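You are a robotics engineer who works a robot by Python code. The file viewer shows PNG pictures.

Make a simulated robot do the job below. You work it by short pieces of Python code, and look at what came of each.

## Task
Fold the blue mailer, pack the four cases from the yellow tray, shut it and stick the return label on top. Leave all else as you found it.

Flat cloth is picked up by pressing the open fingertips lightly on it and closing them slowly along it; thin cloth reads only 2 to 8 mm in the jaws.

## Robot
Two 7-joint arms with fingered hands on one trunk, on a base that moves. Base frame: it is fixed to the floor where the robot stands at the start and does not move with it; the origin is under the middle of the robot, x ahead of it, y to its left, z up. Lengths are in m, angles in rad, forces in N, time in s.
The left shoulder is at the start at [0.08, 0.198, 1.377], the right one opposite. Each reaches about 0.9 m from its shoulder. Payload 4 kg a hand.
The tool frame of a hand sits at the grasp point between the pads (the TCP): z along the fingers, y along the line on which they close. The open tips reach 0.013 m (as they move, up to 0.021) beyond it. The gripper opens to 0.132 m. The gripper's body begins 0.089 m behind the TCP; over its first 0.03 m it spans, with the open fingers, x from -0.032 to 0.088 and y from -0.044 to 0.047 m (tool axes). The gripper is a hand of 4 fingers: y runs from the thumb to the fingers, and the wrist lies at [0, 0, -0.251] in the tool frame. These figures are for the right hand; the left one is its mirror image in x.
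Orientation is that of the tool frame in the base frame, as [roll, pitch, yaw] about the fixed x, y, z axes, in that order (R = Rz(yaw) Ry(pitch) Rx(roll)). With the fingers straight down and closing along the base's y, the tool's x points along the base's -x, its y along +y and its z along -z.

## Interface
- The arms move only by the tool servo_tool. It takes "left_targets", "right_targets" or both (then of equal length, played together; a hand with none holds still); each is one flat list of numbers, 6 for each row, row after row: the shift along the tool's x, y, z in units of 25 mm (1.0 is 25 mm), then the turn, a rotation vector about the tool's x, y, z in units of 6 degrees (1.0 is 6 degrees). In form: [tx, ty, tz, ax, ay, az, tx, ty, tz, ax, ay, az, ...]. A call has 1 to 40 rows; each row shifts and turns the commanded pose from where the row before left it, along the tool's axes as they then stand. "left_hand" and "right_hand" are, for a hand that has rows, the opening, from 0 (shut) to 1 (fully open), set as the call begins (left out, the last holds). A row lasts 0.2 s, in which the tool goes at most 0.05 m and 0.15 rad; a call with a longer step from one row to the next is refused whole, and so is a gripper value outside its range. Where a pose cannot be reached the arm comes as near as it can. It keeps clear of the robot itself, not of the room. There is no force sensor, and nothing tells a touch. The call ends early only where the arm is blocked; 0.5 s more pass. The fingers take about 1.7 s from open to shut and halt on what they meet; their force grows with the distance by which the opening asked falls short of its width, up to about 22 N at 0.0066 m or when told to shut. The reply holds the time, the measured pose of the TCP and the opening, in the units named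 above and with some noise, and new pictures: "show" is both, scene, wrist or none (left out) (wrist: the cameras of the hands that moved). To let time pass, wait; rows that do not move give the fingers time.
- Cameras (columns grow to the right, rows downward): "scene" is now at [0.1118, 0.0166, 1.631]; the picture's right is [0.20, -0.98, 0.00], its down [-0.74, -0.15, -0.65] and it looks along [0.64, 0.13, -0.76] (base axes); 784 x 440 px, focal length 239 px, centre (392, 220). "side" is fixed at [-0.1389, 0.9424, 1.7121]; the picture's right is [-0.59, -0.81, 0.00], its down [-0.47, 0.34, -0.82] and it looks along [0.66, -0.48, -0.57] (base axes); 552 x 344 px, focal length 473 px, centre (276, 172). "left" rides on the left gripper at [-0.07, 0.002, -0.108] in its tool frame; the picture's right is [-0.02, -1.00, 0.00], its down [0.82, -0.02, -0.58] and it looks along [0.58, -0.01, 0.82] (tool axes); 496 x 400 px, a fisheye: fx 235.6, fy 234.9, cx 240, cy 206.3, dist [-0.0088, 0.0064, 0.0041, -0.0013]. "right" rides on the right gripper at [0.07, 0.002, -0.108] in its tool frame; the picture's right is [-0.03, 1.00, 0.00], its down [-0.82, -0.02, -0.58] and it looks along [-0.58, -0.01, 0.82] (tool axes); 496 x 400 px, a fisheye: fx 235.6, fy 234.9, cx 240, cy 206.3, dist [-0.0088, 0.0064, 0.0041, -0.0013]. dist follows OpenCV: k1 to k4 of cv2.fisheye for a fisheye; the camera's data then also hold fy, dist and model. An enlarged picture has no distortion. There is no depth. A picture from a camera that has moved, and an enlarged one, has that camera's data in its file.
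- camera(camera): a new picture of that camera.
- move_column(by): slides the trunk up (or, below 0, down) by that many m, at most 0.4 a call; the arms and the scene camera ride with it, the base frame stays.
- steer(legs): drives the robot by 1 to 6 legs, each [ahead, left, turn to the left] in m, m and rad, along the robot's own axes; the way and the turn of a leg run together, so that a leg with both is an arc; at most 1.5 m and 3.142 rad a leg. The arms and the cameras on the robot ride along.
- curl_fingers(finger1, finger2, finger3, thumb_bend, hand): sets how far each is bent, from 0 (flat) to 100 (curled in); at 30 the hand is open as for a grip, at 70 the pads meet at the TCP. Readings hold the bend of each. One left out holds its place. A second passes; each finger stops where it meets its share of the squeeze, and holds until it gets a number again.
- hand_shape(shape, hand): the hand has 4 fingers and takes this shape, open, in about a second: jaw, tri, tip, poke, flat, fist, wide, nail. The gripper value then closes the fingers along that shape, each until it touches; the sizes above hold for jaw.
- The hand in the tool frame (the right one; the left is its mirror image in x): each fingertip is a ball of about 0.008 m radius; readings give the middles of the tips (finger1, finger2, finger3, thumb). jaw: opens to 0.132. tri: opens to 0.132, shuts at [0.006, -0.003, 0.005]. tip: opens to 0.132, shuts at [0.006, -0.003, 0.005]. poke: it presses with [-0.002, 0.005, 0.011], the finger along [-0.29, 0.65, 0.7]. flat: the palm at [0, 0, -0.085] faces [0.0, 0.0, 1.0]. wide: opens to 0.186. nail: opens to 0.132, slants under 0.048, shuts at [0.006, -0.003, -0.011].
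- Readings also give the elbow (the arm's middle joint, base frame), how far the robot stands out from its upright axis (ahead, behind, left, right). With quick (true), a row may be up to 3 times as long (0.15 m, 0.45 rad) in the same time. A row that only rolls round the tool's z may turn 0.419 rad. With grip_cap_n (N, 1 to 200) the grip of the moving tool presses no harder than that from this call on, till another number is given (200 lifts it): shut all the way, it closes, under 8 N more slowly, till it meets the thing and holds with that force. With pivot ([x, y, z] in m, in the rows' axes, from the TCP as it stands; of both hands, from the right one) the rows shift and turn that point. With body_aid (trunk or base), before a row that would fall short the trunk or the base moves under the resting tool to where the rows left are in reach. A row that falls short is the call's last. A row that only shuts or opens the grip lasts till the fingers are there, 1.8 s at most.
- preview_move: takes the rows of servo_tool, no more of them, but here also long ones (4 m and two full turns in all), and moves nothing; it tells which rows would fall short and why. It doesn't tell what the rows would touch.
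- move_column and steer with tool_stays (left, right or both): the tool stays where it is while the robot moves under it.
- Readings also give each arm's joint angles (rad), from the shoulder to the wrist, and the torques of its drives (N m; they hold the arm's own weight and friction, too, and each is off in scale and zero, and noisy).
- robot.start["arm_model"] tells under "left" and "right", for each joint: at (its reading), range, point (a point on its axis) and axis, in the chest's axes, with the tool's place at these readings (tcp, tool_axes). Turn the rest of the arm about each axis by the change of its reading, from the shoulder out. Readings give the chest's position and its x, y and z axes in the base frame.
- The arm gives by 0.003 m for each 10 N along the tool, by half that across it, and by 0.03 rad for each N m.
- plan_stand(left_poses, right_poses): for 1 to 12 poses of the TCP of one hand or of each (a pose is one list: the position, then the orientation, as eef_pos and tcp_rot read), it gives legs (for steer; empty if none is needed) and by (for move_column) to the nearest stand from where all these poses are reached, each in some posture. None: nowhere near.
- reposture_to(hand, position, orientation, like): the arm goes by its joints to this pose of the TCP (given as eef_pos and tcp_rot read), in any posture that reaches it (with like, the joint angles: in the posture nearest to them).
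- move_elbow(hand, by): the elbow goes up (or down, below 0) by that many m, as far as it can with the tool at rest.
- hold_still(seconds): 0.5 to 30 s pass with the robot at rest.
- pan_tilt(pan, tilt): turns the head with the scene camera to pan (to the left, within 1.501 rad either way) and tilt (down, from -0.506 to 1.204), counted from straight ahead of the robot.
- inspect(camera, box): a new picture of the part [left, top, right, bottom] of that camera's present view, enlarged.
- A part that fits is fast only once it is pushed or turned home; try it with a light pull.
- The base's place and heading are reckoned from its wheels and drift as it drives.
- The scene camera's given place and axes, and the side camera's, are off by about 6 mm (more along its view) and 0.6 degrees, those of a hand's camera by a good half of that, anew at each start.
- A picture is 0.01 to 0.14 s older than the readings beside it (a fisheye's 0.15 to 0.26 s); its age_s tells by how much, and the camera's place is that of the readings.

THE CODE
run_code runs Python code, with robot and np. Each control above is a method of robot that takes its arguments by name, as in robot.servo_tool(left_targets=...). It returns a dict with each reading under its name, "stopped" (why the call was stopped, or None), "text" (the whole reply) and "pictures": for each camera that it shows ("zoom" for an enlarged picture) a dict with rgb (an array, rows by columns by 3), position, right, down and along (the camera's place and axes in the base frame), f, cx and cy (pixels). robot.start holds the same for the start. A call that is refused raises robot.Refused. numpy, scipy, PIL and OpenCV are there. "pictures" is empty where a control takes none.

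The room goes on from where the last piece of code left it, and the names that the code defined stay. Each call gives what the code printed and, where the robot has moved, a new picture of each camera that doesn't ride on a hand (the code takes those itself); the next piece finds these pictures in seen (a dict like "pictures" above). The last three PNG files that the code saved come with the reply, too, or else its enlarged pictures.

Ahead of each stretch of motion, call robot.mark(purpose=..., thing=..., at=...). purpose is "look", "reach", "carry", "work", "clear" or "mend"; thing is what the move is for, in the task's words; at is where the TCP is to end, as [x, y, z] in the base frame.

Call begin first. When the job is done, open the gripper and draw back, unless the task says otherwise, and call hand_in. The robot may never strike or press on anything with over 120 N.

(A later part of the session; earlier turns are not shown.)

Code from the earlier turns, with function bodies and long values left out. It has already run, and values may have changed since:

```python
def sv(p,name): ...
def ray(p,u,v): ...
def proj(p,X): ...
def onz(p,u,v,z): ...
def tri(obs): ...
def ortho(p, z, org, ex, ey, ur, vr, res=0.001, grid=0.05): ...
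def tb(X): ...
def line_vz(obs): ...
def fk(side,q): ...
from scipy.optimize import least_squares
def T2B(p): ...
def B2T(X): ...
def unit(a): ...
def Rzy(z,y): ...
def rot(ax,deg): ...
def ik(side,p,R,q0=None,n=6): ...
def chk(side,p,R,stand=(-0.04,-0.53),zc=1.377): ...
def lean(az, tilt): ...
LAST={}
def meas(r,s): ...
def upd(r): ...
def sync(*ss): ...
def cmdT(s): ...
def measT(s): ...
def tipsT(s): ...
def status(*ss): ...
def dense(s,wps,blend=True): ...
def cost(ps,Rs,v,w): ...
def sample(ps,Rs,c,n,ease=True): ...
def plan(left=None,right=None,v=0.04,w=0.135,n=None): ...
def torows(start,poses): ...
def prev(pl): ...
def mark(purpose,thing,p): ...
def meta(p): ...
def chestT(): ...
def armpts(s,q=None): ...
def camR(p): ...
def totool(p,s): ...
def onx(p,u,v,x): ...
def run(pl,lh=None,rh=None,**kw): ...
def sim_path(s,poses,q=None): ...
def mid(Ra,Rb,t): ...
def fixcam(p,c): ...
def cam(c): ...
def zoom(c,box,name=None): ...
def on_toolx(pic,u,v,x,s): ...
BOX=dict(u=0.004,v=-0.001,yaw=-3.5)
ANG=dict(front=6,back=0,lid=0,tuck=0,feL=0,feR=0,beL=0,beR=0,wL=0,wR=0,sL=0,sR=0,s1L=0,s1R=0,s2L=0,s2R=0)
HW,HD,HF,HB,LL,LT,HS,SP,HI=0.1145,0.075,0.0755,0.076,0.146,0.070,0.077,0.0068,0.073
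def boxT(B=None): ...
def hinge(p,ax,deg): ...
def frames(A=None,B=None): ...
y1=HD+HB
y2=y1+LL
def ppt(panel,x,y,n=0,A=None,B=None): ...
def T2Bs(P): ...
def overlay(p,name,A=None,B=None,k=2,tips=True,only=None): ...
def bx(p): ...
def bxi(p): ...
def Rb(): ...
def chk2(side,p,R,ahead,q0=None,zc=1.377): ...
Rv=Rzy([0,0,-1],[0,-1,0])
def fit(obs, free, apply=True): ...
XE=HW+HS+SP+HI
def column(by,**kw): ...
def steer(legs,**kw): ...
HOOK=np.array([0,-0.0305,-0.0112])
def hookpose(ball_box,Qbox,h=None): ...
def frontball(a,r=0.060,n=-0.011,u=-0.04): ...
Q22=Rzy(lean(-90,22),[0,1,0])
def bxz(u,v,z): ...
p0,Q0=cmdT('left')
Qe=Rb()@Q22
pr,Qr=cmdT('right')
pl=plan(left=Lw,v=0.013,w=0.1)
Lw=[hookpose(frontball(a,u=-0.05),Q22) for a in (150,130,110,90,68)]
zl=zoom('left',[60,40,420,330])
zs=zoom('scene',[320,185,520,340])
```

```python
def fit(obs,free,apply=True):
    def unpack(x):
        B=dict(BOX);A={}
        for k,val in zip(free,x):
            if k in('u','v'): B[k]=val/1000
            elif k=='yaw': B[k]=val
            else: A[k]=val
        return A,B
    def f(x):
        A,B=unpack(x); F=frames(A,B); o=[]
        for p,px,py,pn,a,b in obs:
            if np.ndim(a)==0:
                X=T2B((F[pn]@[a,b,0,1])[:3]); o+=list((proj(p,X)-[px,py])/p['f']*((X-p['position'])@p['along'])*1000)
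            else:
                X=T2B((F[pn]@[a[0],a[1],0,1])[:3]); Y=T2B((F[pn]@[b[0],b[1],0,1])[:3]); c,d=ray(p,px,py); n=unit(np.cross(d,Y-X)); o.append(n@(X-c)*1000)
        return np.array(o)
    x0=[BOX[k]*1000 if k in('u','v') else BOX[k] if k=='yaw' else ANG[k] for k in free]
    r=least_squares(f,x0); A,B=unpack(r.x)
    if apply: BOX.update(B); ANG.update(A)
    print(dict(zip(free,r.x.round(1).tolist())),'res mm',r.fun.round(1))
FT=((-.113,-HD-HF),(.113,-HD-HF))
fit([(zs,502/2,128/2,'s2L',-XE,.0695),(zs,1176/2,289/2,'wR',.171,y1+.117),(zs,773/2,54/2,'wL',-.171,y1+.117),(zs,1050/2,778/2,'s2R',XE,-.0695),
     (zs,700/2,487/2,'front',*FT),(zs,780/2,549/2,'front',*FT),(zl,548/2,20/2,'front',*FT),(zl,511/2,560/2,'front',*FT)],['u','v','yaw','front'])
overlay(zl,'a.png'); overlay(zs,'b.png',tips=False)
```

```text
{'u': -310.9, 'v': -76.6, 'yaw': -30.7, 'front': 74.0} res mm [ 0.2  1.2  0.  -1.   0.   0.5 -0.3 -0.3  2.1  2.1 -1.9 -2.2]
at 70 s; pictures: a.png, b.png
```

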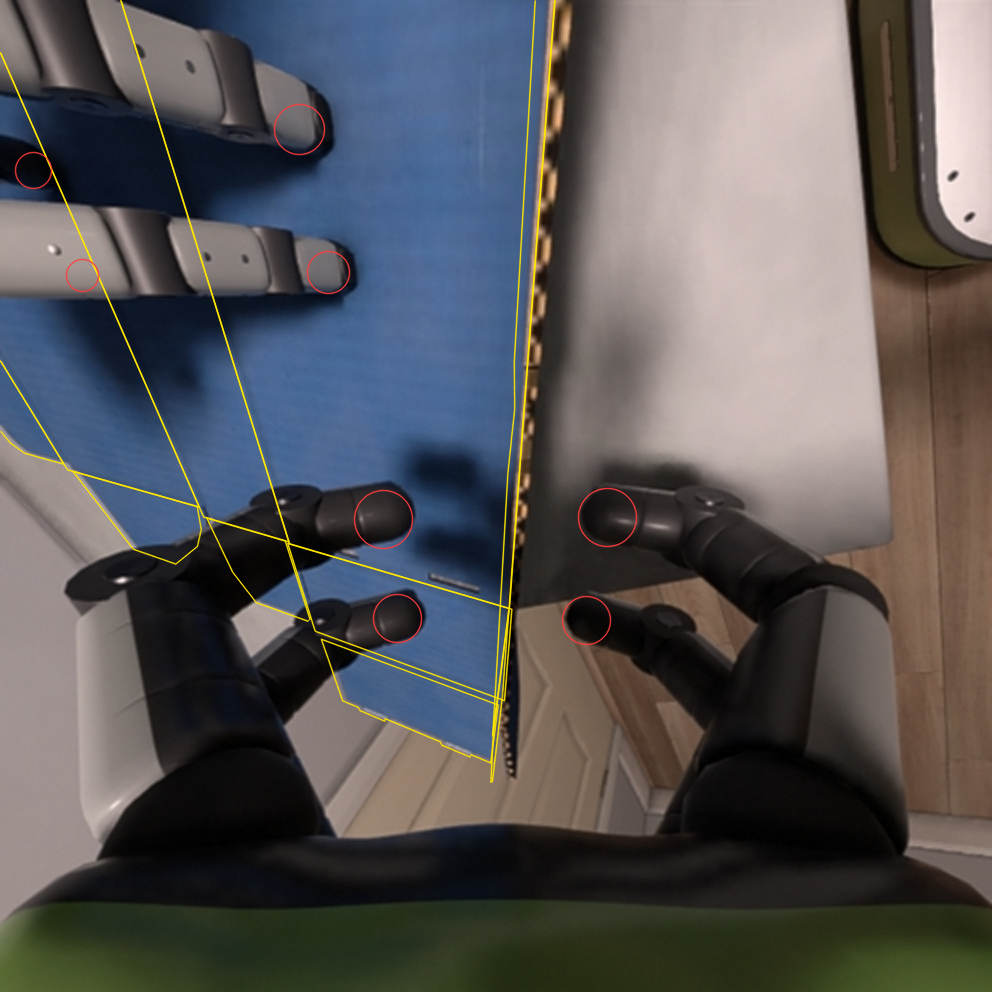

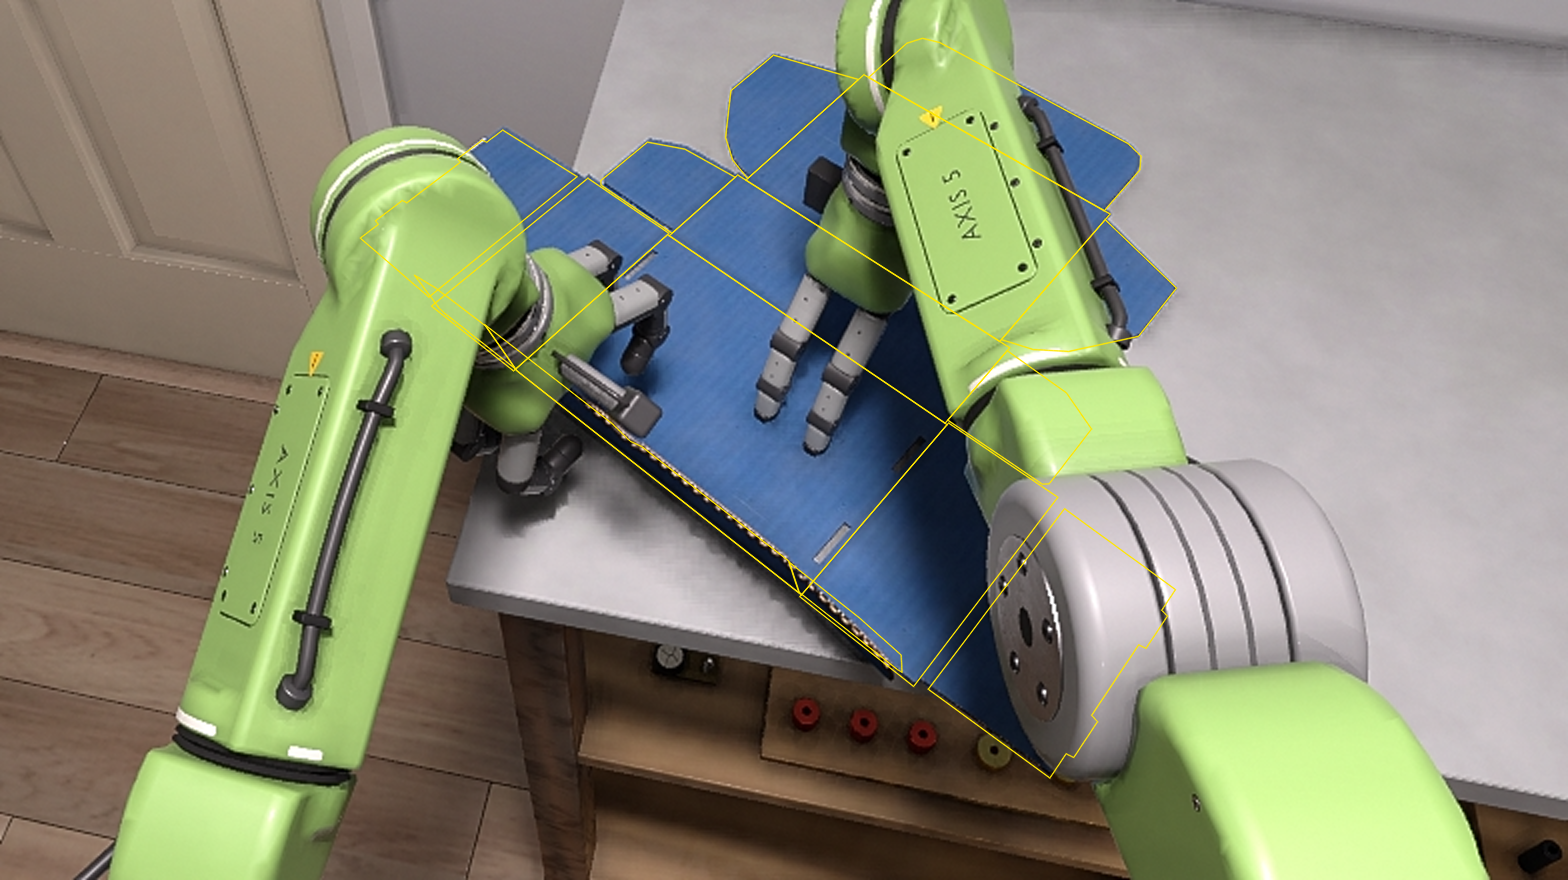

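```python
ANG.update(front=73,feL=-6,feR=-6); BOX['u']-=0.001; BOX['v']-=0.002
BT=dict(u=-0.334,v=-0.135,yaw=30)
TIPL=np.array([0.018,0,0.005])
def backpose(a,B=None,u=-0.088,r=0.060,t=15,beta=0,n=-0.0115):
    M=boxT(B); A=np.radians(a); eu=np.array([1.,0,0]); er=np.array([0,np.cos(A),np.sin(A)]); m=np.array([0,-np.sin(A),np.cos(A)])
    e=np.cos(np.radians(beta))*eu+np.sin(np.radians(beta))*er
    z=np.cos(np.radians(t))*e+np.sin(np.radians(t))*m; x=unit(m-z*(m@z)); Q=M[:3,:3]@np.stack([x,np.cross(z,x),z],1)
    P=(M@np.r_[np.array([u,HD,0])+r*er+n*m,1])[:3]; return (P-Q@TIPL,Q)
def sim2(s,poses,dz=0,q=None,dxy=(0,0)):
    c,Rc=chestT(); c=c+[dxy[0],dxy[1],dz]; q=np.array(q if q is not None else LAST[s+'_joint angles']); out=[]
    for p,R in poses:
        e,q=ik(s,Rc.T@(p-c),Rc.T@R,q,n=1); out.append(np.r_[e,q])
    return np.array(out)
def bxB(B,u,v,z):
    P=(boxT(B)@[u,v,0,1])[:3]; P[2]=z; return P
RB=rot([0,0,1],30)
for dz in(0,-0.08,-0.14):
    print('dz',dz)
    print(sim2('left',[backpose(a,BT,t=12+a/146*18,beta=10-a/146*25) for a in(-15,0,30,60,90,120,146)],dz,q=[0.4,0,0.3,1,1.5,-1.2,0]).round(2))
    print(sim2('right',[(bxB(BT,0.0,0.01,0.02),RB@Rzy([0,0,-1],[-1,0,0])),(bxB(BT,0.0,0.0,0.02),RB@Rv),(bxB(BT,0.24,0,0.02),RB@Rv)],dz).round(2))
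```

```text
dz 0
[[ 0.02  0.53  0.45 -0.21  0.7   2.26 -1.65 -3.  ]
 [ 0.05  0.55  0.44 -0.21  0.83  2.23 -1.75 -3.  ]
 [ 0.1   0.58  0.5  -0.21  0.97  2.27 -2.07 -3.  ]
 [ 0.12  0.58  0.69 -0.21  0.83  2.75 -2.86 -3.  ]
 [ 0.12  0.5   0.59 -0.21  1.34  2.6  -2.86 -3.  ]
 [ 0.14  0.39  0.46 -0.21  1.83  2.37 -2.86 -3.  ]
 [ 0.17  0.21  0.36 -0.21  2.17  2.07 -2.86 -3.  ]]
[[ 0.   -0.54  0.38  0.56  0.78  2.4   2.14  0.84]
 [ 0.   -0.54  0.27  0.81  0.59  2.45  2.06 -0.68]
 [ 0.   -0.1   0.6   0.56  0.4   2.53  1.9  -1.03]]
dz -0.08
[[ 0.    0.52  0.2   0.07  0.9   2.28 -1.64 -2.83]
 [ 0.01  0.53  0.44 -0.21  0.91  2.37 -1.8  -3.  ]
 [ 0.06  0.56  0.55 -0.21  0.99  2.42 -2.13 -3.  ]
 [ 0.08  0.55  0.77 -0.21  0.78  2.86 -2.86 -3.  ]
 [ 0.08  0.5   0.64 -0.21  1.36  2.72 -2.86 -3.  ]
 [ 0.1   0.42  0.52 -0.21  1.88  2.5  -2.86 -3.  ]
 [ 0.13  0.28  0.41 -0.21  2.26  2.22 -2.86 -3.  ]]
[[ 0.   -0.54  0.35  0.8   0.73  2.22  2.41  0.66]
 [ 0.   -0.54  0.24  1.09  0.47  2.32  2.26 -0.81]
 [ 0.   -0.1   0.56  0.83  0.32  2.42  2.11 -1.15]]
dz -0.14
[[ 0.    0.52  0.07  0.16  1.17  2.2  -1.58 -2.62]
 [ 0.    0.52  0.3  -0.08  1.13  2.35 -1.73 -2.87]
 [ 0.03  0.54  0.56 -0.21  1.07  2.49 -2.11 -3.  ]
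 [ 0.05  0.53  0.76 -0.21  0.94  2.79 -2.69 -3.  ]
 [ 0.05  0.5   0.7  -0.21  1.36  2.8  -2.86 -3.  ]
 [ 0.07  0.43  0.58 -0.21  1.91  2.6  -2.86 -3.  ]
 [ 0.1   0.33  0.47 -0.21  2.3   2.34 -2.86 -3.  ]]
[[ 0.   -0.54  0.36  1.03  0.56  2.12  2.55  0.56]
 [ 0.   -0.54  0.28  1.3   0.27  2.27  2.35 -0.86]
 [ 0.   -0.1   0.6   1.01  0.16  2.36  2.2  -1.2 ]]
at 70 s; pictures: none, as the robot has not moved
```

```python
TIPL=np.array([-0.018,0,0.005])
def backpose(a,B=None,u=-0.093,r=0.060,t=15,beta=0,n=-0.0115):
    M=boxT(B); A=np.radians(a); eu=np.array([1.,0,0]); er=np.array([0,np.cos(A),np.sin(A)]); m=np.array([0,-np.sin(A),np.cos(A)])
    e=np.cos(np.radians(beta))*eu+np.sin(np.radians(beta))*er
    z=np.cos(np.radians(t))*e+np.sin(np.radians(t))*m; x=-unit(m-z*(m@z)); Q=M[:3,:3]@np.stack([x,np.cross(z,x),z],1)
    P=(M@np.r_[np.array([u,HD,0])+r*er+n*m,1])[:3]; return (P-Q@TIPL,Q)
def bp(a,B=None,**k): 
    f=np.clip(a/146,0,1); return backpose(a,B,**{**dict(t=11+f*19,beta=10-f*20),**k})
for dz in(0,-0.05,-0.1):
    print('dz',dz)
    ps=[bp(a,BT) for a in(-12,0,30,60,90,120,146)]
    print(sim2('left',ps,dz,q=[0.5,0.2,0.1,0.9,2.2,-1.6,0.3]).round(2))
print([np.round(np.linalg.inv(boxT(BT))@np.r_[p-0.251*Q[:,2],1],3)[:3] for p,Q in ps])
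```

```text
dz 0
[[ 0.02  0.53  0.62 -0.21  0.33  2.36 -1.76 -0.1 ]
 [ 0.03  0.53  0.64 -0.21  0.33  2.38 -1.8  -0.26]
 [ 0.04  0.54  0.72 -0.21  0.33  2.38 -1.99 -0.6 ]
 [ 0.04  0.53  0.82 -0.21  0.33  2.31 -2.19 -0.93]
 [ 0.01  0.51  0.91 -0.21  0.33  2.19 -2.32 -1.29]
 [ 0.    0.48  0.39  0.07  1.09  2.13 -2.37 -1.24]
 [ 0.    0.45  0.07  0.22  1.48  1.84 -2.18 -1.56]]
dz -0.05
[[ 0.    0.53  0.48 -0.08  0.51  2.39 -1.82  0.09]
 [ 0.    0.53  0.68 -0.21  0.33  2.44 -1.92 -0.16]
 [ 0.02  0.53  0.76 -0.21  0.33  2.46 -2.1  -0.49]
 [ 0.02  0.53  0.87 -0.21  0.33  2.42 -2.31 -0.79]
 [ 0.    0.5   0.68 -0.05  0.67  2.4  -2.48 -0.88]
 [ 0.    0.48  0.34  0.16  1.21  2.24 -2.47 -1.01]
 [ 0.    0.45  0.08  0.24  1.59  1.94 -2.3  -1.34]]
dz -0.1
[[ 0.    0.53  0.22  0.09  0.89  2.32 -1.73  0.34]
 [ 0.    0.53  0.29  0.07  0.82  2.38 -1.8   0.15]
 [ 0.    0.53  0.72 -0.14  0.43  2.55 -2.18 -0.32]
 [ 0.    0.52  0.81 -0.13  0.45  2.55 -2.41 -0.57]
 [ 0.    0.5   0.54  0.13  0.85  2.51 -2.52 -0.63]
 [ 0.    0.48  0.3   0.28  1.27  2.35 -2.54 -0.81]
 [ 0.    0.45  0.08  0.34  1.64  2.06 -2.42 -1.13]]
[array([-0.337,  0.075, -0.08 ]), array([-0.337,  0.092, -0.078]), array([-0.334,  0.153, -0.065]), array([-0.329,  0.198, -0.01 ]), array([-0.322,  0.202,  0.069]), array([-0.312,  0.156,  0.145]), array([-0.302,  0.081,  0.183])]
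at 70 s; pictures: none, as the robot has not moved
```

```python
Q17=Rzy(lean(-90,17),[0,1,0])
Pg=ppt('front',-0.045,-HD-0.036,-0.0015)
mark('reach','front wall of the blue mailer',Pg)
run(plan(left=[(Pg,Rb()@Q17)],v=0.012))
r=upd(robot.servo_tool(left_targets=[0]*6,left_hand=0.0)); status('left')
zl=zoom('left',[60,40,420,330]); overlay(zl,'a.png',k=1)
```

```text
t 73.3 stopped None
left p [-0.3948 -0.1337  0.0426] err mm [ 0.2 -3.3  0.6] rot err deg [ 0.2  0.  -0. ] w 0.0 nail [75.0, 75.0, 75.0, 86.0]
  q [-0.086, -0.271, 0.902, 1.3, 0.81, -2.04, 0.265] tq [0.94, 4.78, 10.1, 6.61, -0.07, -0.08, -0.27]
  tips [[-0.3777, -0.1396, 0.0551], [-0.4085, -0.122, 0.0558], [-0.4148, -0.1338, 0.0508], [-0.3842, -0.1533, 0.0514]]
at 73 s; pictures: scene, side, a.png
```

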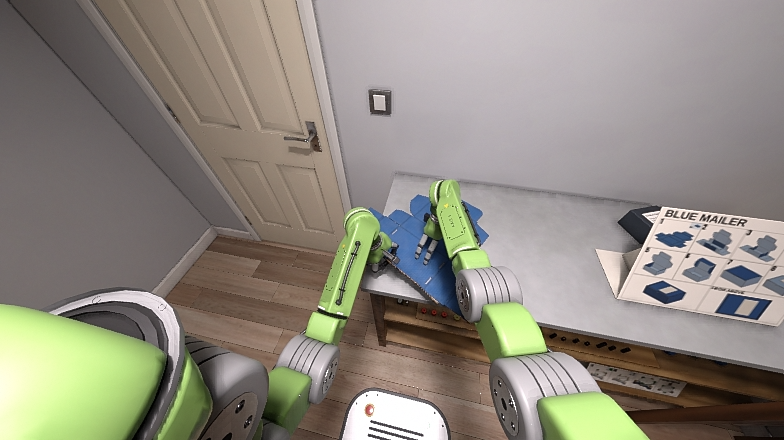

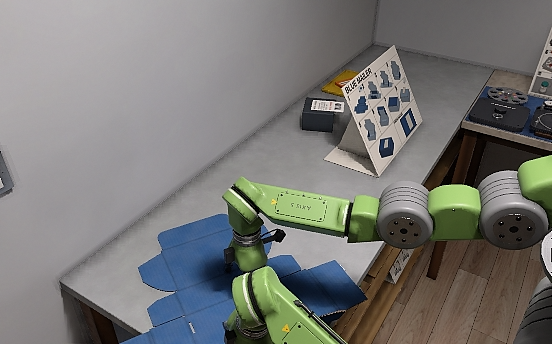

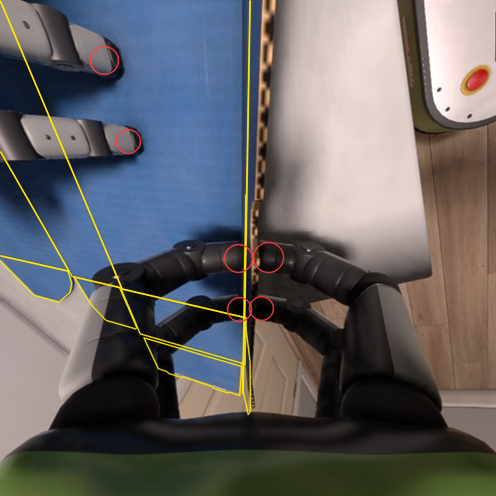

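```python
def carry_path(s,Bto,n=8):
    p,Q=cmdT(s); M0=boxT(); pl_=(np.linalg.inv(M0)@np.r_[p,1])[:3]; Ql=M0[:3,:3].T@Q; out=[]
    for f in np.linspace(0,1,n+1)[1:]:
        B={k:BOX[k]+(Bto[k]-BOX[k])*f for k in BOX}; M=boxT(B); out.append(((M@np.r_[pl_,1])[:3],M[:3,:3]@Ql))
    return out
BT=dict(u=-0.336,v=-0.135,yaw=32)
pr,Qr=cmdT('right')
mark('carry','blue mailer',carry_path('left',BT)[-1][0])
run(plan(right=[(pr+[0.005,0,0.05],Qr)],v=0.025))
RB=rot([0,0,1],BT['yaw'])
pl=plan(left=carry_path('left',BT),right=[(bxB(BT,0.13,0.03,0.12),mid(Qr,RB@Rv,0.4)),(bxB(BT,0.07,0.0,0.13),RB@Rv)],v=0.02,w=0.09)
print(len(pl['left']),prev(pl)[:40]); print(sim_path('left',pl['left']).round(2)[::4])
run(pl,rh=0.68); status(); BOX.update(BT)
zs=zoom('scene',[290,195,500,355]); overlay(zs,'a.png',tips=False)
```

```text
14 every row is in reach
left fingertips at
[[ 0.   -0.1  -0.29  0.91  1.32  0.8  -2.04  0.32]
 [ 0.   -0.22 -0.42  0.89  1.5   0.67 -2.06  0.76]
 [ 0.   -0.39 -0.49  0.92  1.54  0.57 -2.12  1.26]
 [ 0.   -0.54 -0.56  1.11  1.35  0.5  -2.17  1.75]]
t 77.9 stopped None
left p [-0.3296 -0.2348  0.0438] err mm [-1.5 -2.2  1.8] rot err deg [ 0.2  0.3 -0.1] w 0.0 nail [75.0, 75.0, 75.0, 86.0]
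  q [-0.562, -0.569, 1.126, 1.342, 0.496, -2.192, 1.82] tq [0.06, 1.62, 8.82, 5.33, 0.33, 0.23, 0.01]
  tips [[-0.3151, -0.2229, 0.0561], [-0.3463, -0.2417, 0.057], [-0.3401, -0.2522, 0.0523], [-0.3087, -0.2345, 0.0525]]
right p [-0.2777 -0.0995  0.1314] err mm [-1.1 -1.6  1.4] rot err deg [-0.1 -0.3  0. ] w 0.0897 jaw [43.0, 43.0, 43.0, 43.0]
  q [-0.414, 0.279, 1.147, 0.426, 2.265, 2.347, -1.021] tq [-0.15, 16.82, 11.72, 7.67, -0.04, 0.09, 0.02]
  tips [[-0.234, -0.1353, 0.1253], [-0.2647, -0.1542, 0.1265], [-0.3209, -0.0641, 0.1259], [-0.2904, -0.0454, 0.1265]]
at 78 s; pictures: scene, side, a.png
```

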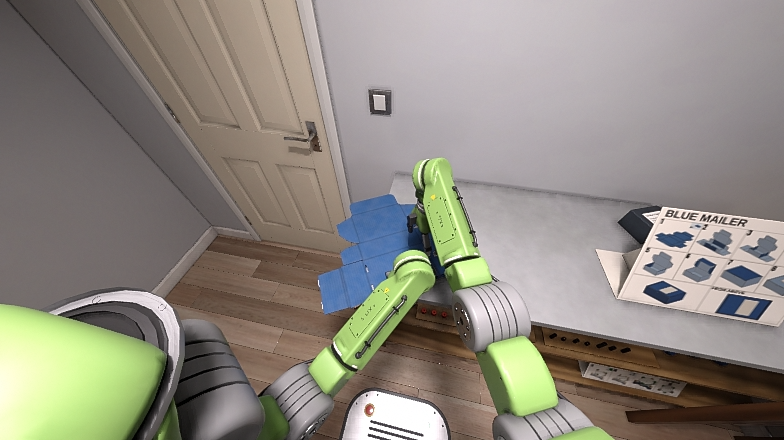

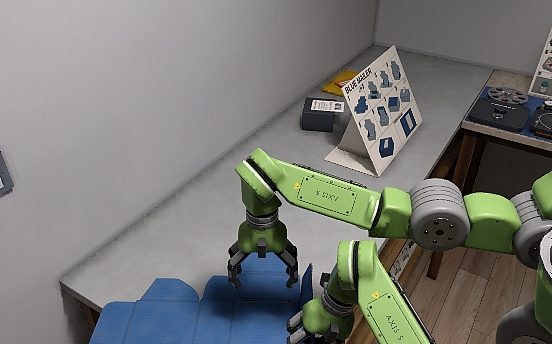

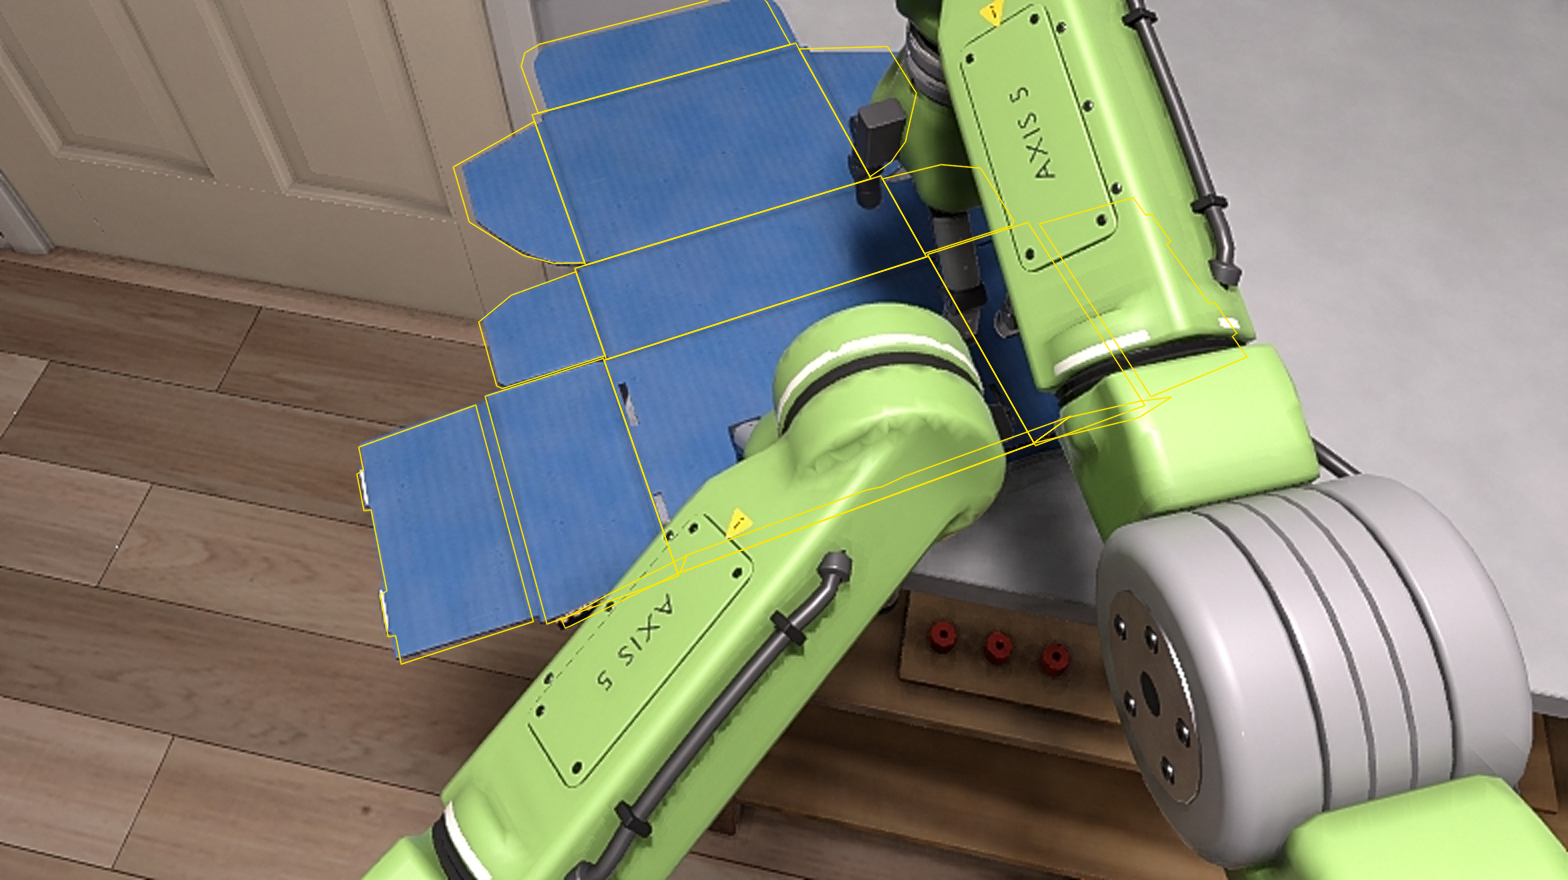

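```python
fit([(zs,362/2,443/2,'s2L',-XE,.0695),(zs,400/2,660/2,'s2L',-XE,-.0695),(zs,461/2,166/2,'wL',-.171,y1+.117),(zs,799/2,44/2,'lid',.1055,y2),(zs,482/2,321/2,'beL',-.183,HD+.057)],['u','v','yaw'])
BOX['u']-=0.002; BOX['v']-=0.001
def sidepose(tip,pitch,beta=0):
    p=np.radians(pitch); b=np.radians(beta); z=np.array([np.cos(p)*np.cos(b),np.cos(p)*np.sin(b),-np.sin(p)]); x=-unit(np.array([0,0,1.])-z*z[2])
    Q=Rb()@np.stack([x,np.cross(z,x),z],1); return (bx(tip)-Q@TIPL,Q)
DZ=-0.11
p0,Q0=cmdT('left'); W1=sidepose([-0.225,0.16,0.04],38,10); W1u=(W1[0]-[0,0,DZ],W1[1])
Lw1=[(p0-0.07*Q0[:,2],Q0),(bx([-0.13,-0.06,0.14]),mid(Q0,W1[1],0.35)),W1u]
Rw1=[(bxz(0.06,0.0,0.14),Rb()@Rv),(bxz(0.06,0.0,0.145),Rb()@Rv),(bxz(0.015,-0.002,0.148),Rb()@Rv)]
pl1=plan(left=Lw1,right=Rw1,v=0.035,w=0.12); s1=sim2('left',pl1['left']); print(s1.round(2)[::2]); print(prev(pl1)[:200])
rest=[sidepose([-0.205,0.15,-0.04],20,6),sidepose([-0.15,0.14,-0.04],0,8),bp(-12)]+[bp(a) for a in(0,30,60,90,120,146)]
print(sim2('left',rest,DZ,q=s1[-1,1:]).round(2))
```

```text
{'u': -334.1, 'v': -135.7, 'yaw': 31.4} res mm [-0.5  0.6  0.7  0.6 -2.1 -0.8  1.9 -0.4  0.  -0.7]
[[ 0.   -0.57 -0.58  1.18  1.33  0.54 -2.26  1.86]
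 [ 0.   -0.54 -0.65  1.25  1.5   0.72 -2.47  1.97]
 [ 0.   -0.18 -0.82  1.21  1.8   0.89 -2.33  1.66]
 [ 0.    0.22 -0.77  1.19  1.75  1.17 -2.28  1.39]
 [ 0.    0.5  -0.6   1.21  1.5   1.42 -2.27  1.22]
 [ 0.    0.68 -0.34  1.13  1.2   1.62 -2.27  1.11]
 [ 0.    0.77 -0.09  1.01  0.96  1.74 -2.24  1.03]]
left hand would fall short: row 7 (row 7: the arm would meet the robot's body; short by 0.022 m and 0.052 rad; another posture of the arm reaches the last pose; with body_aid the robot looks for a pla
[[ 0.    0.8   0.05  0.66  0.76  1.9  -2.06  0.56]
 [ 0.    0.7   0.12  0.47  0.63  2.19 -1.93  0.28]
 [ 0.    0.54  0.01  0.5   0.67  2.32 -1.72  0.31]
 [ 0.    0.54  0.09  0.46  0.61  2.38 -1.79  0.12]
 [ 0.    0.54  0.45  0.21  0.45  2.54 -2.13 -0.25]
 [ 0.    0.53  0.57  0.18  0.48  2.57 -2.38 -0.48]
 [ 0.    0.52  0.4   0.37  0.77  2.5  -2.5  -0.62]
 [ 0.    0.49  0.17  0.51  1.18  2.34 -2.52 -0.81]
 [ 0.    0.45 -0.03  0.53  1.57  2.04 -2.4  -1.13]]
at 78 s; pictures: scene, side
```

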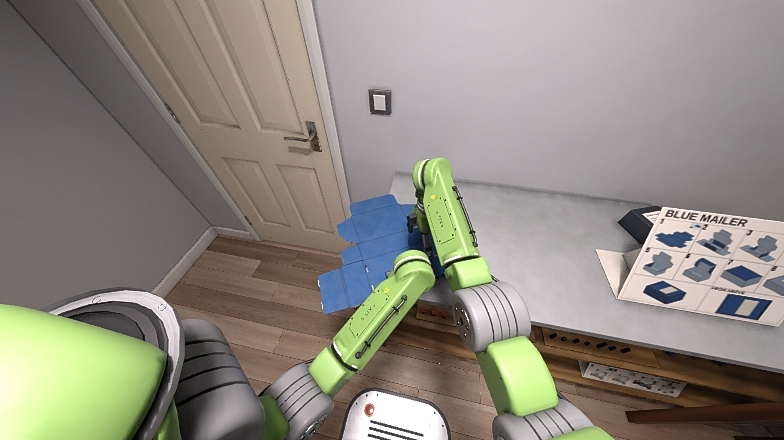

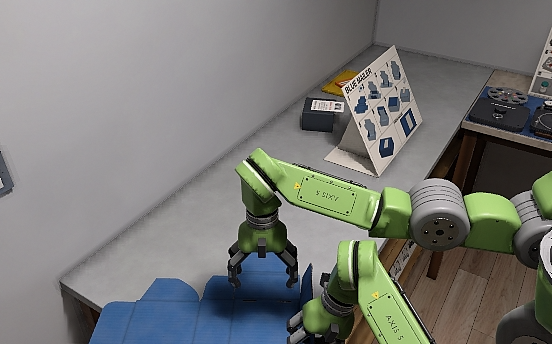

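```python
Lw1=[(p0-0.06*Q0[:,2]+[0,0.012,0],Q0),(bx([-0.11,-0.01,0.12]),mid(Q0,W1[1],0.15)),(bx([-0.17,0.11,0.13]),mid(Q0,W1[1],0.55)),W1u]
pl1=plan(left=Lw1,right=Rw1,v=0.035,w=0.12); s1=sim2('left',pl1['left']); print(s1.round(2)[::2]); t=prev(pl1); print(t[:200])
if t.startswith('every'):
    mark('reach','back wall of the blue mailer',bp(-12)[0])
    upd(robot.hand_shape(shape='jaw',hand='left'))
    run(pl1,lh=0.03); column(DZ); status()
    zl=zoom('left',[60,20,420,330]); overlay(zl,'a.png')
    zs=zoom('scene',[270,170,500,355]); overlay(zs,'b.png',tips=False)
```

```text
[[ 0.   -0.56 -0.54  1.14  1.35  0.55 -2.28  1.87]
 [ 0.   -0.49 -0.54  1.18  1.46  0.7  -2.46  1.91]
 [ 0.   -0.25 -0.57  1.16  1.57  0.8  -2.42  1.69]
 [ 0.    0.05 -0.51  1.13  1.56  0.96 -2.34  1.46]
 [ 0.    0.32 -0.37  1.09  1.42  1.19 -2.27  1.28]
 [ 0.    0.54 -0.25  1.05  1.26  1.43 -2.24  1.16]
 [ 0.    0.73 -0.12  0.99  1.07  1.69 -2.25  1.07]]
left hand would fall short: row 2 (row 2: the arm would meet the other arm; short by 0.015 m and 0.0 rad; another posture of the arm reaches the last pose; with body_aid the robot looks for a place fr
at 78 s; pictures: scene, side
```

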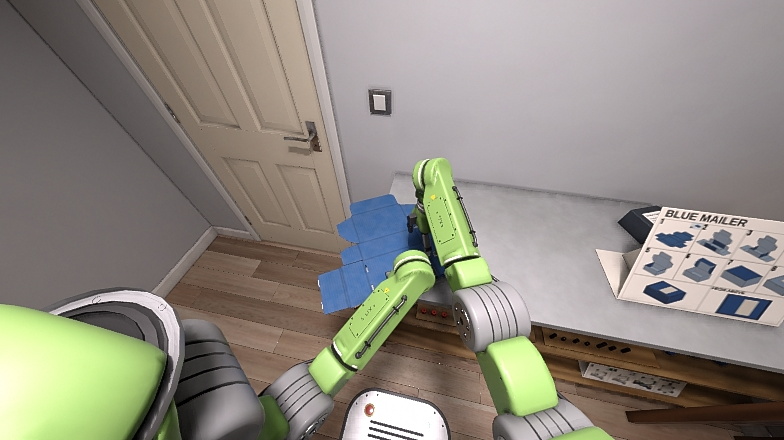

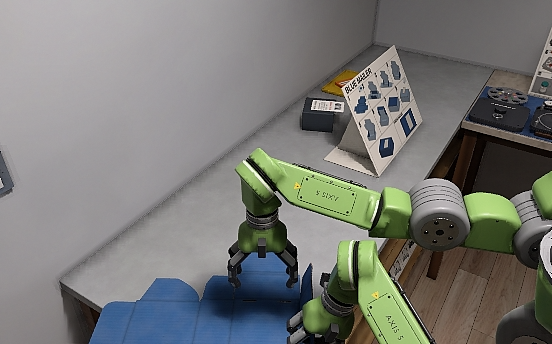

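```python
def delay(pl,s,wps,k0,k1=None,**kw):
    # hand s does its waypoints between rows k0 and k1 of plan pl
    N=len(next(iter(pl.values()))); k1=k1 or N; ps,Rs=dense(s,wps); c=cost(ps,Rs,0.04,0.13)
    seg=sample(ps,Rs,c,k1-k0); pl[s]=[cmdT(s)]*k0+seg+[seg[-1]]*(N-k1); return pl
Lw1=[(p0-0.055*Q0[:,2]+Rb()@np.array([-0.05,0.004,0]),Q0),(bx([-0.135,-0.02,0.12]),mid(Q0,W1[1],0.15)),(bx([-0.18,0.11,0.13]),mid(Q0,W1[1],0.55)),W1u]
pl1=delay(plan(left=Lw1,v=0.035,w=0.12),'right',Rw1[-1:],7); s1=sim2('left',pl1['left']); print(s1.round(2)[::2]); t=prev(pl1); print(t[:200])
if t.startswith('every'):
    mark('reach','back wall of the blue mailer',bp(-12)[0])
    upd(robot.hand_shape(shape='jaw',hand='left'))
    run(pl1,lh=0.03); column(DZ); status()
    zl=zoom('left',[60,20,420,330]); overlay(zl,'a.png')
    zs=zoom('scene',[270,170,500,355]); overlay(zs,'b.png',tips=False)
```

```text
[[ 0.   -0.55 -0.61  1.16  1.38  0.53 -2.24  1.83]
 [ 0.   -0.47 -0.78  1.28  1.54  0.63 -2.37  1.83]
 [ 0.   -0.19 -0.77  1.29  1.59  0.75 -2.33  1.59]
 [ 0.    0.11 -0.67  1.29  1.51  0.93 -2.25  1.35]
 [ 0.    0.36 -0.49  1.28  1.3   1.15 -2.19  1.18]
 [ 0.    0.56 -0.35  1.25  1.09  1.38 -2.17  1.06]
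 [ 0.    0.73 -0.19  1.17  0.9   1.64 -2.19  0.98]]
every row is in reach
left fingertips at the last pose, as now bent (base frame): [[0.271, 0.877, 1.023], [0.252, 0.888, 0.995], [0.245, 0.875, 0.995], [0.264, 0.864, 1.023]]
right fingertips at the l
t 85.1 stopped None
left p [-0.6236 -0.1299  0.0375] err mm [-0.8 -2.5  0.6] rot err deg [ 0.2 -0.3  0.1] w 0.0034 jaw [69.0, 69.0, 69.0, 69.0]
  q [0.775, -0.112, 1.023, 0.956, 1.744, -2.239, 1.012] tq [0.12, 6.11, 10.36, 6.19, 1.41, 0.45, -0.17]
  tips [[-0.6188, -0.1129, 0.0487], [-0.6361, -0.1279, 0.0206], [-0.6219, -0.1417, 0.0197], [-0.6049, -0.1272, 0.0484]]
right p [-0.3235 -0.1321  0.0393] err mm [-1.2 -1.6  1.3] rot err deg [-0.  -0.3 -0.1] w 0.0897 jaw [43.0, 43.0, 43.0, 43.0]
  q [-0.52, 0.236, 1.21, 0.447, 2.21, 2.426, -0.96] tq [-0.47, 15.71, 11.65, 8.22, 0.0, -0.08, 0.03]
  tips [[-0.2802, -0.1684, 0.0331], [-0.3111, -0.1869, 0.0344], [-0.3664, -0.0962, 0.0339], [-0.3357, -0.0778, 0.0344]]
at 85 s; pictures: scene, side, a.png, b.png
```

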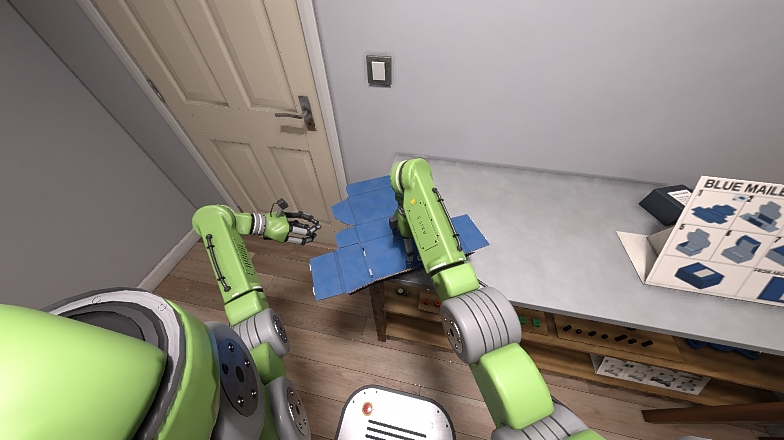

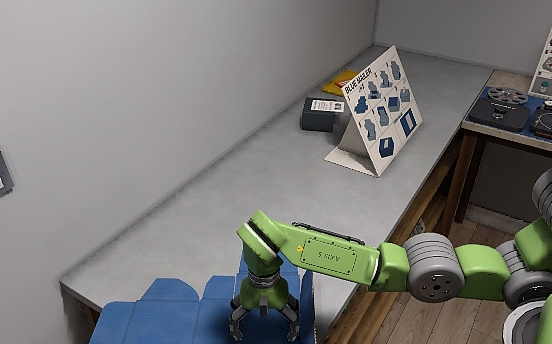

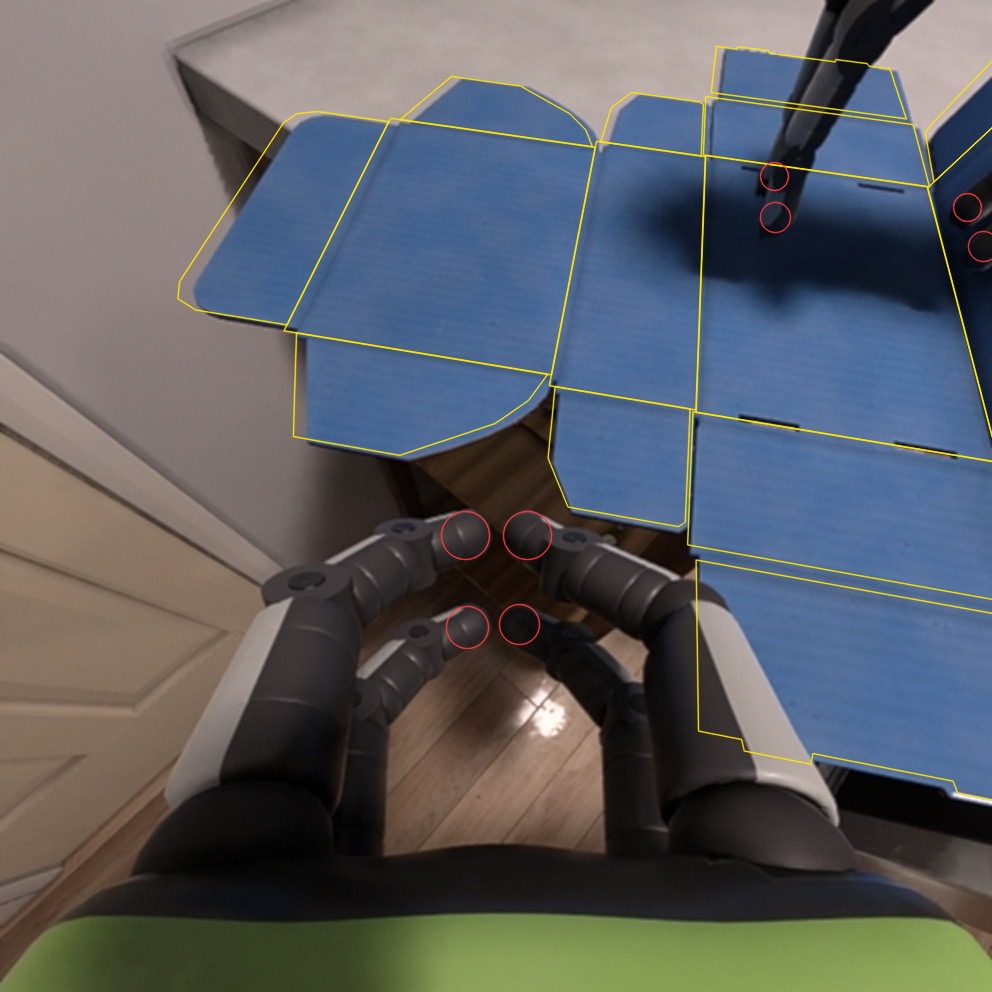

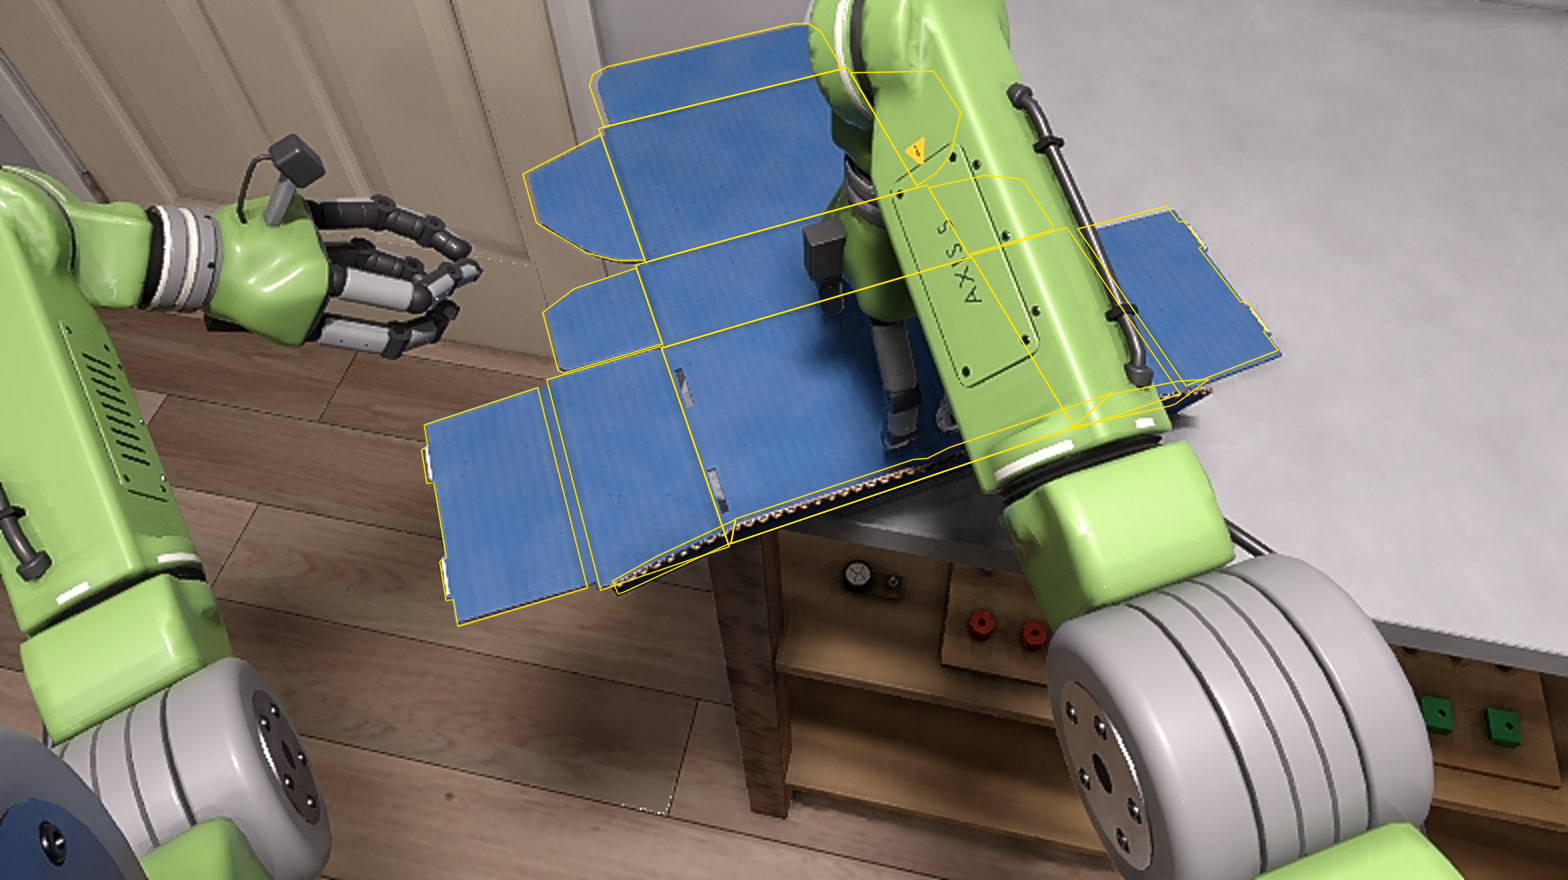

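```python
BOX['u']+=0.001; BOX['v']-=0.001
Lw=[sidepose([-0.208,0.15,-0.04],20,6),sidepose([-0.15,0.14,-0.04],0,8),bp(-10)]
pl=delay(plan(left=Lw,v=0.022,w=0.1),'right',[(bxz(0.015,0.0,0.0125),Rb()@Rv)],0,4); t=prev(pl); print(t[:200])
if t.startswith('every'):
    run(pl); status()
    zl=zoom('left',[60,20,420,330]); overlay(zl,'a.png',k=1)
    zs=zoom('scene',[270,170,500,355]); overlay(zs,'b.png',k=1)
```

```text
every row is in reach
left fingertips at the last pose, as now bent (base frame): [[0.372, 0.771, 0.84], [0.374, 0.763, 0.805], [0.365, 0.746, 0.808], [0.363, 0.754, 0.843]]
right fingertips at the la
t 88.6 stopped None
left p [-0.483  -0.079  -0.0311] err mm [-0.3 -1.8  0.9] rot err deg [ 0.2 -0.3  0. ] w 0.0034 jaw [69.0, 69.0, 69.0, 69.0]
  q [0.545, 0.028, 0.478, 0.656, 2.34, -1.735, 0.267] tq [0.11, 5.19, 8.84, 6.0, 1.41, -0.01, -0.11]
  tips [[-0.49, -0.0683, -0.0145], [-0.4823, -0.0694, -0.0499], [-0.4681, -0.0828, -0.046], [-0.4764, -0.0824, -0.0107]]
right p [-0.3244 -0.1318  0.0206] err mm [-2.  -1.9  8.1] rot err deg [ 0.   0.1 -0.1] w 0.0894 jaw [44.0, 42.0, 43.0, 43.0]
  q [-0.517, 0.236, 1.147, 0.483, 2.253, 2.372, -0.923] tq [-1.01, 9.36, 5.79, 4.3, 0.13, -0.4, 0.03]
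  tips [[-0.2826, -0.1653, 0.0161], [-0.312, -0.1865, 0.0155], [-0.3673, -0.0959, 0.0155], [-0.3365, -0.0775, 0.0159]]
at 89 s; pictures: scene, side, a.png, b.png
```

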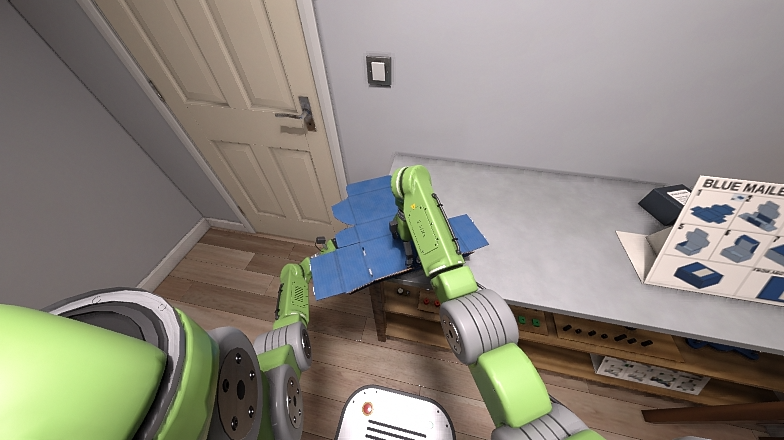

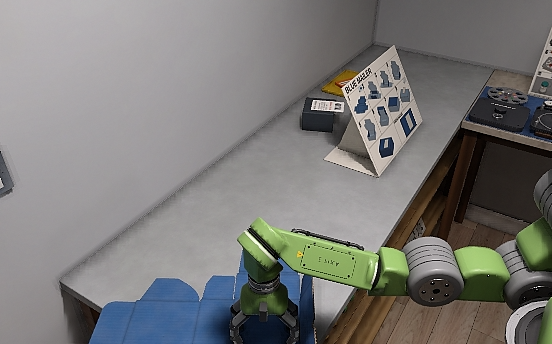

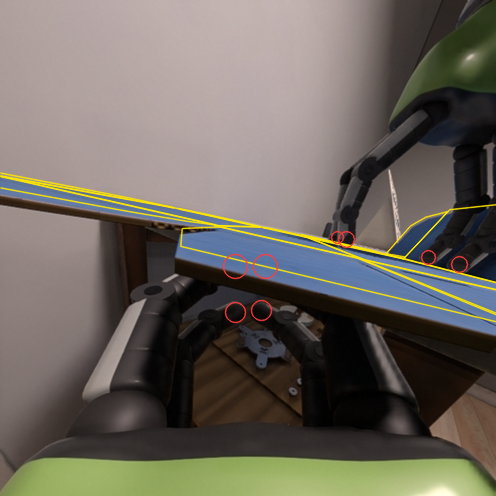

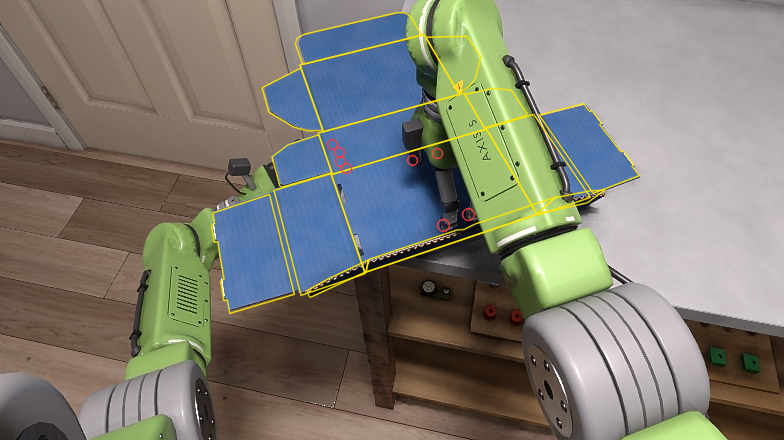

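```python
Lw=[bp(a) for a in np.linspace(0,86,10)]
pl=plan(left=Lw,v=0.012,w=0.09); t=prev(pl); print(len(pl['left']),t[:100])
if t.startswith('every'):
    mark('work','back wall of the blue mailer',Lw[-1][0])
    run(pl); status(); ANG['back']=84
    zl=zoom('left',[60,20,420,330]); overlay(zl,'a.png',k=2)
    zs=zoom('scene',[270,150,500,335]); overlay(zs,'b.png',k=2)
```

```text
21 every row is in reach
left fingertips at the last pose, as now bent (base frame): [[0.343, 0.73, 0.9
t 93.3 stopped None
left p [-0.4712 -0.0938  0.066 ] err mm [-1.6 -2.   0.3] rot err deg [ 0.5 -0.3  0.1] w 0.0025 jaw [68.0, 69.0, 69.0, 70.0]
  q [0.522, 0.419, 0.314, 0.768, 2.531, -2.499, -0.593] tq [-0.55, 8.84, 9.46, 5.77, 2.07, 0.4, -0.07]
  tips [[-0.4624, -0.1102, 0.0787], [-0.4704, -0.0745, 0.0745], [-0.4683, -0.0758, 0.0548], [-0.4625, -0.111, 0.057]]
right p [-0.3249 -0.1303  0.0201] err mm [-2.5 -0.5  7.6] rot err deg [-0.2  0.   0.3] w 0.091 jaw [42.0, 43.0, 42.0, 43.0]
  q [-0.518, 0.241, 1.147, 0.476, 2.251, 2.375, -0.93] tq [-0.24, 9.09, 4.83, 3.34, -0.2, 0.12, 0.12]
  tips [[-0.281, -0.1668, 0.0156], [-0.3121, -0.185, 0.0153], [-0.3687, -0.093, 0.0154], [-0.3373, -0.0761, 0.0151]]
at 93 s; pictures: scene, side, a.png, b.png
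```

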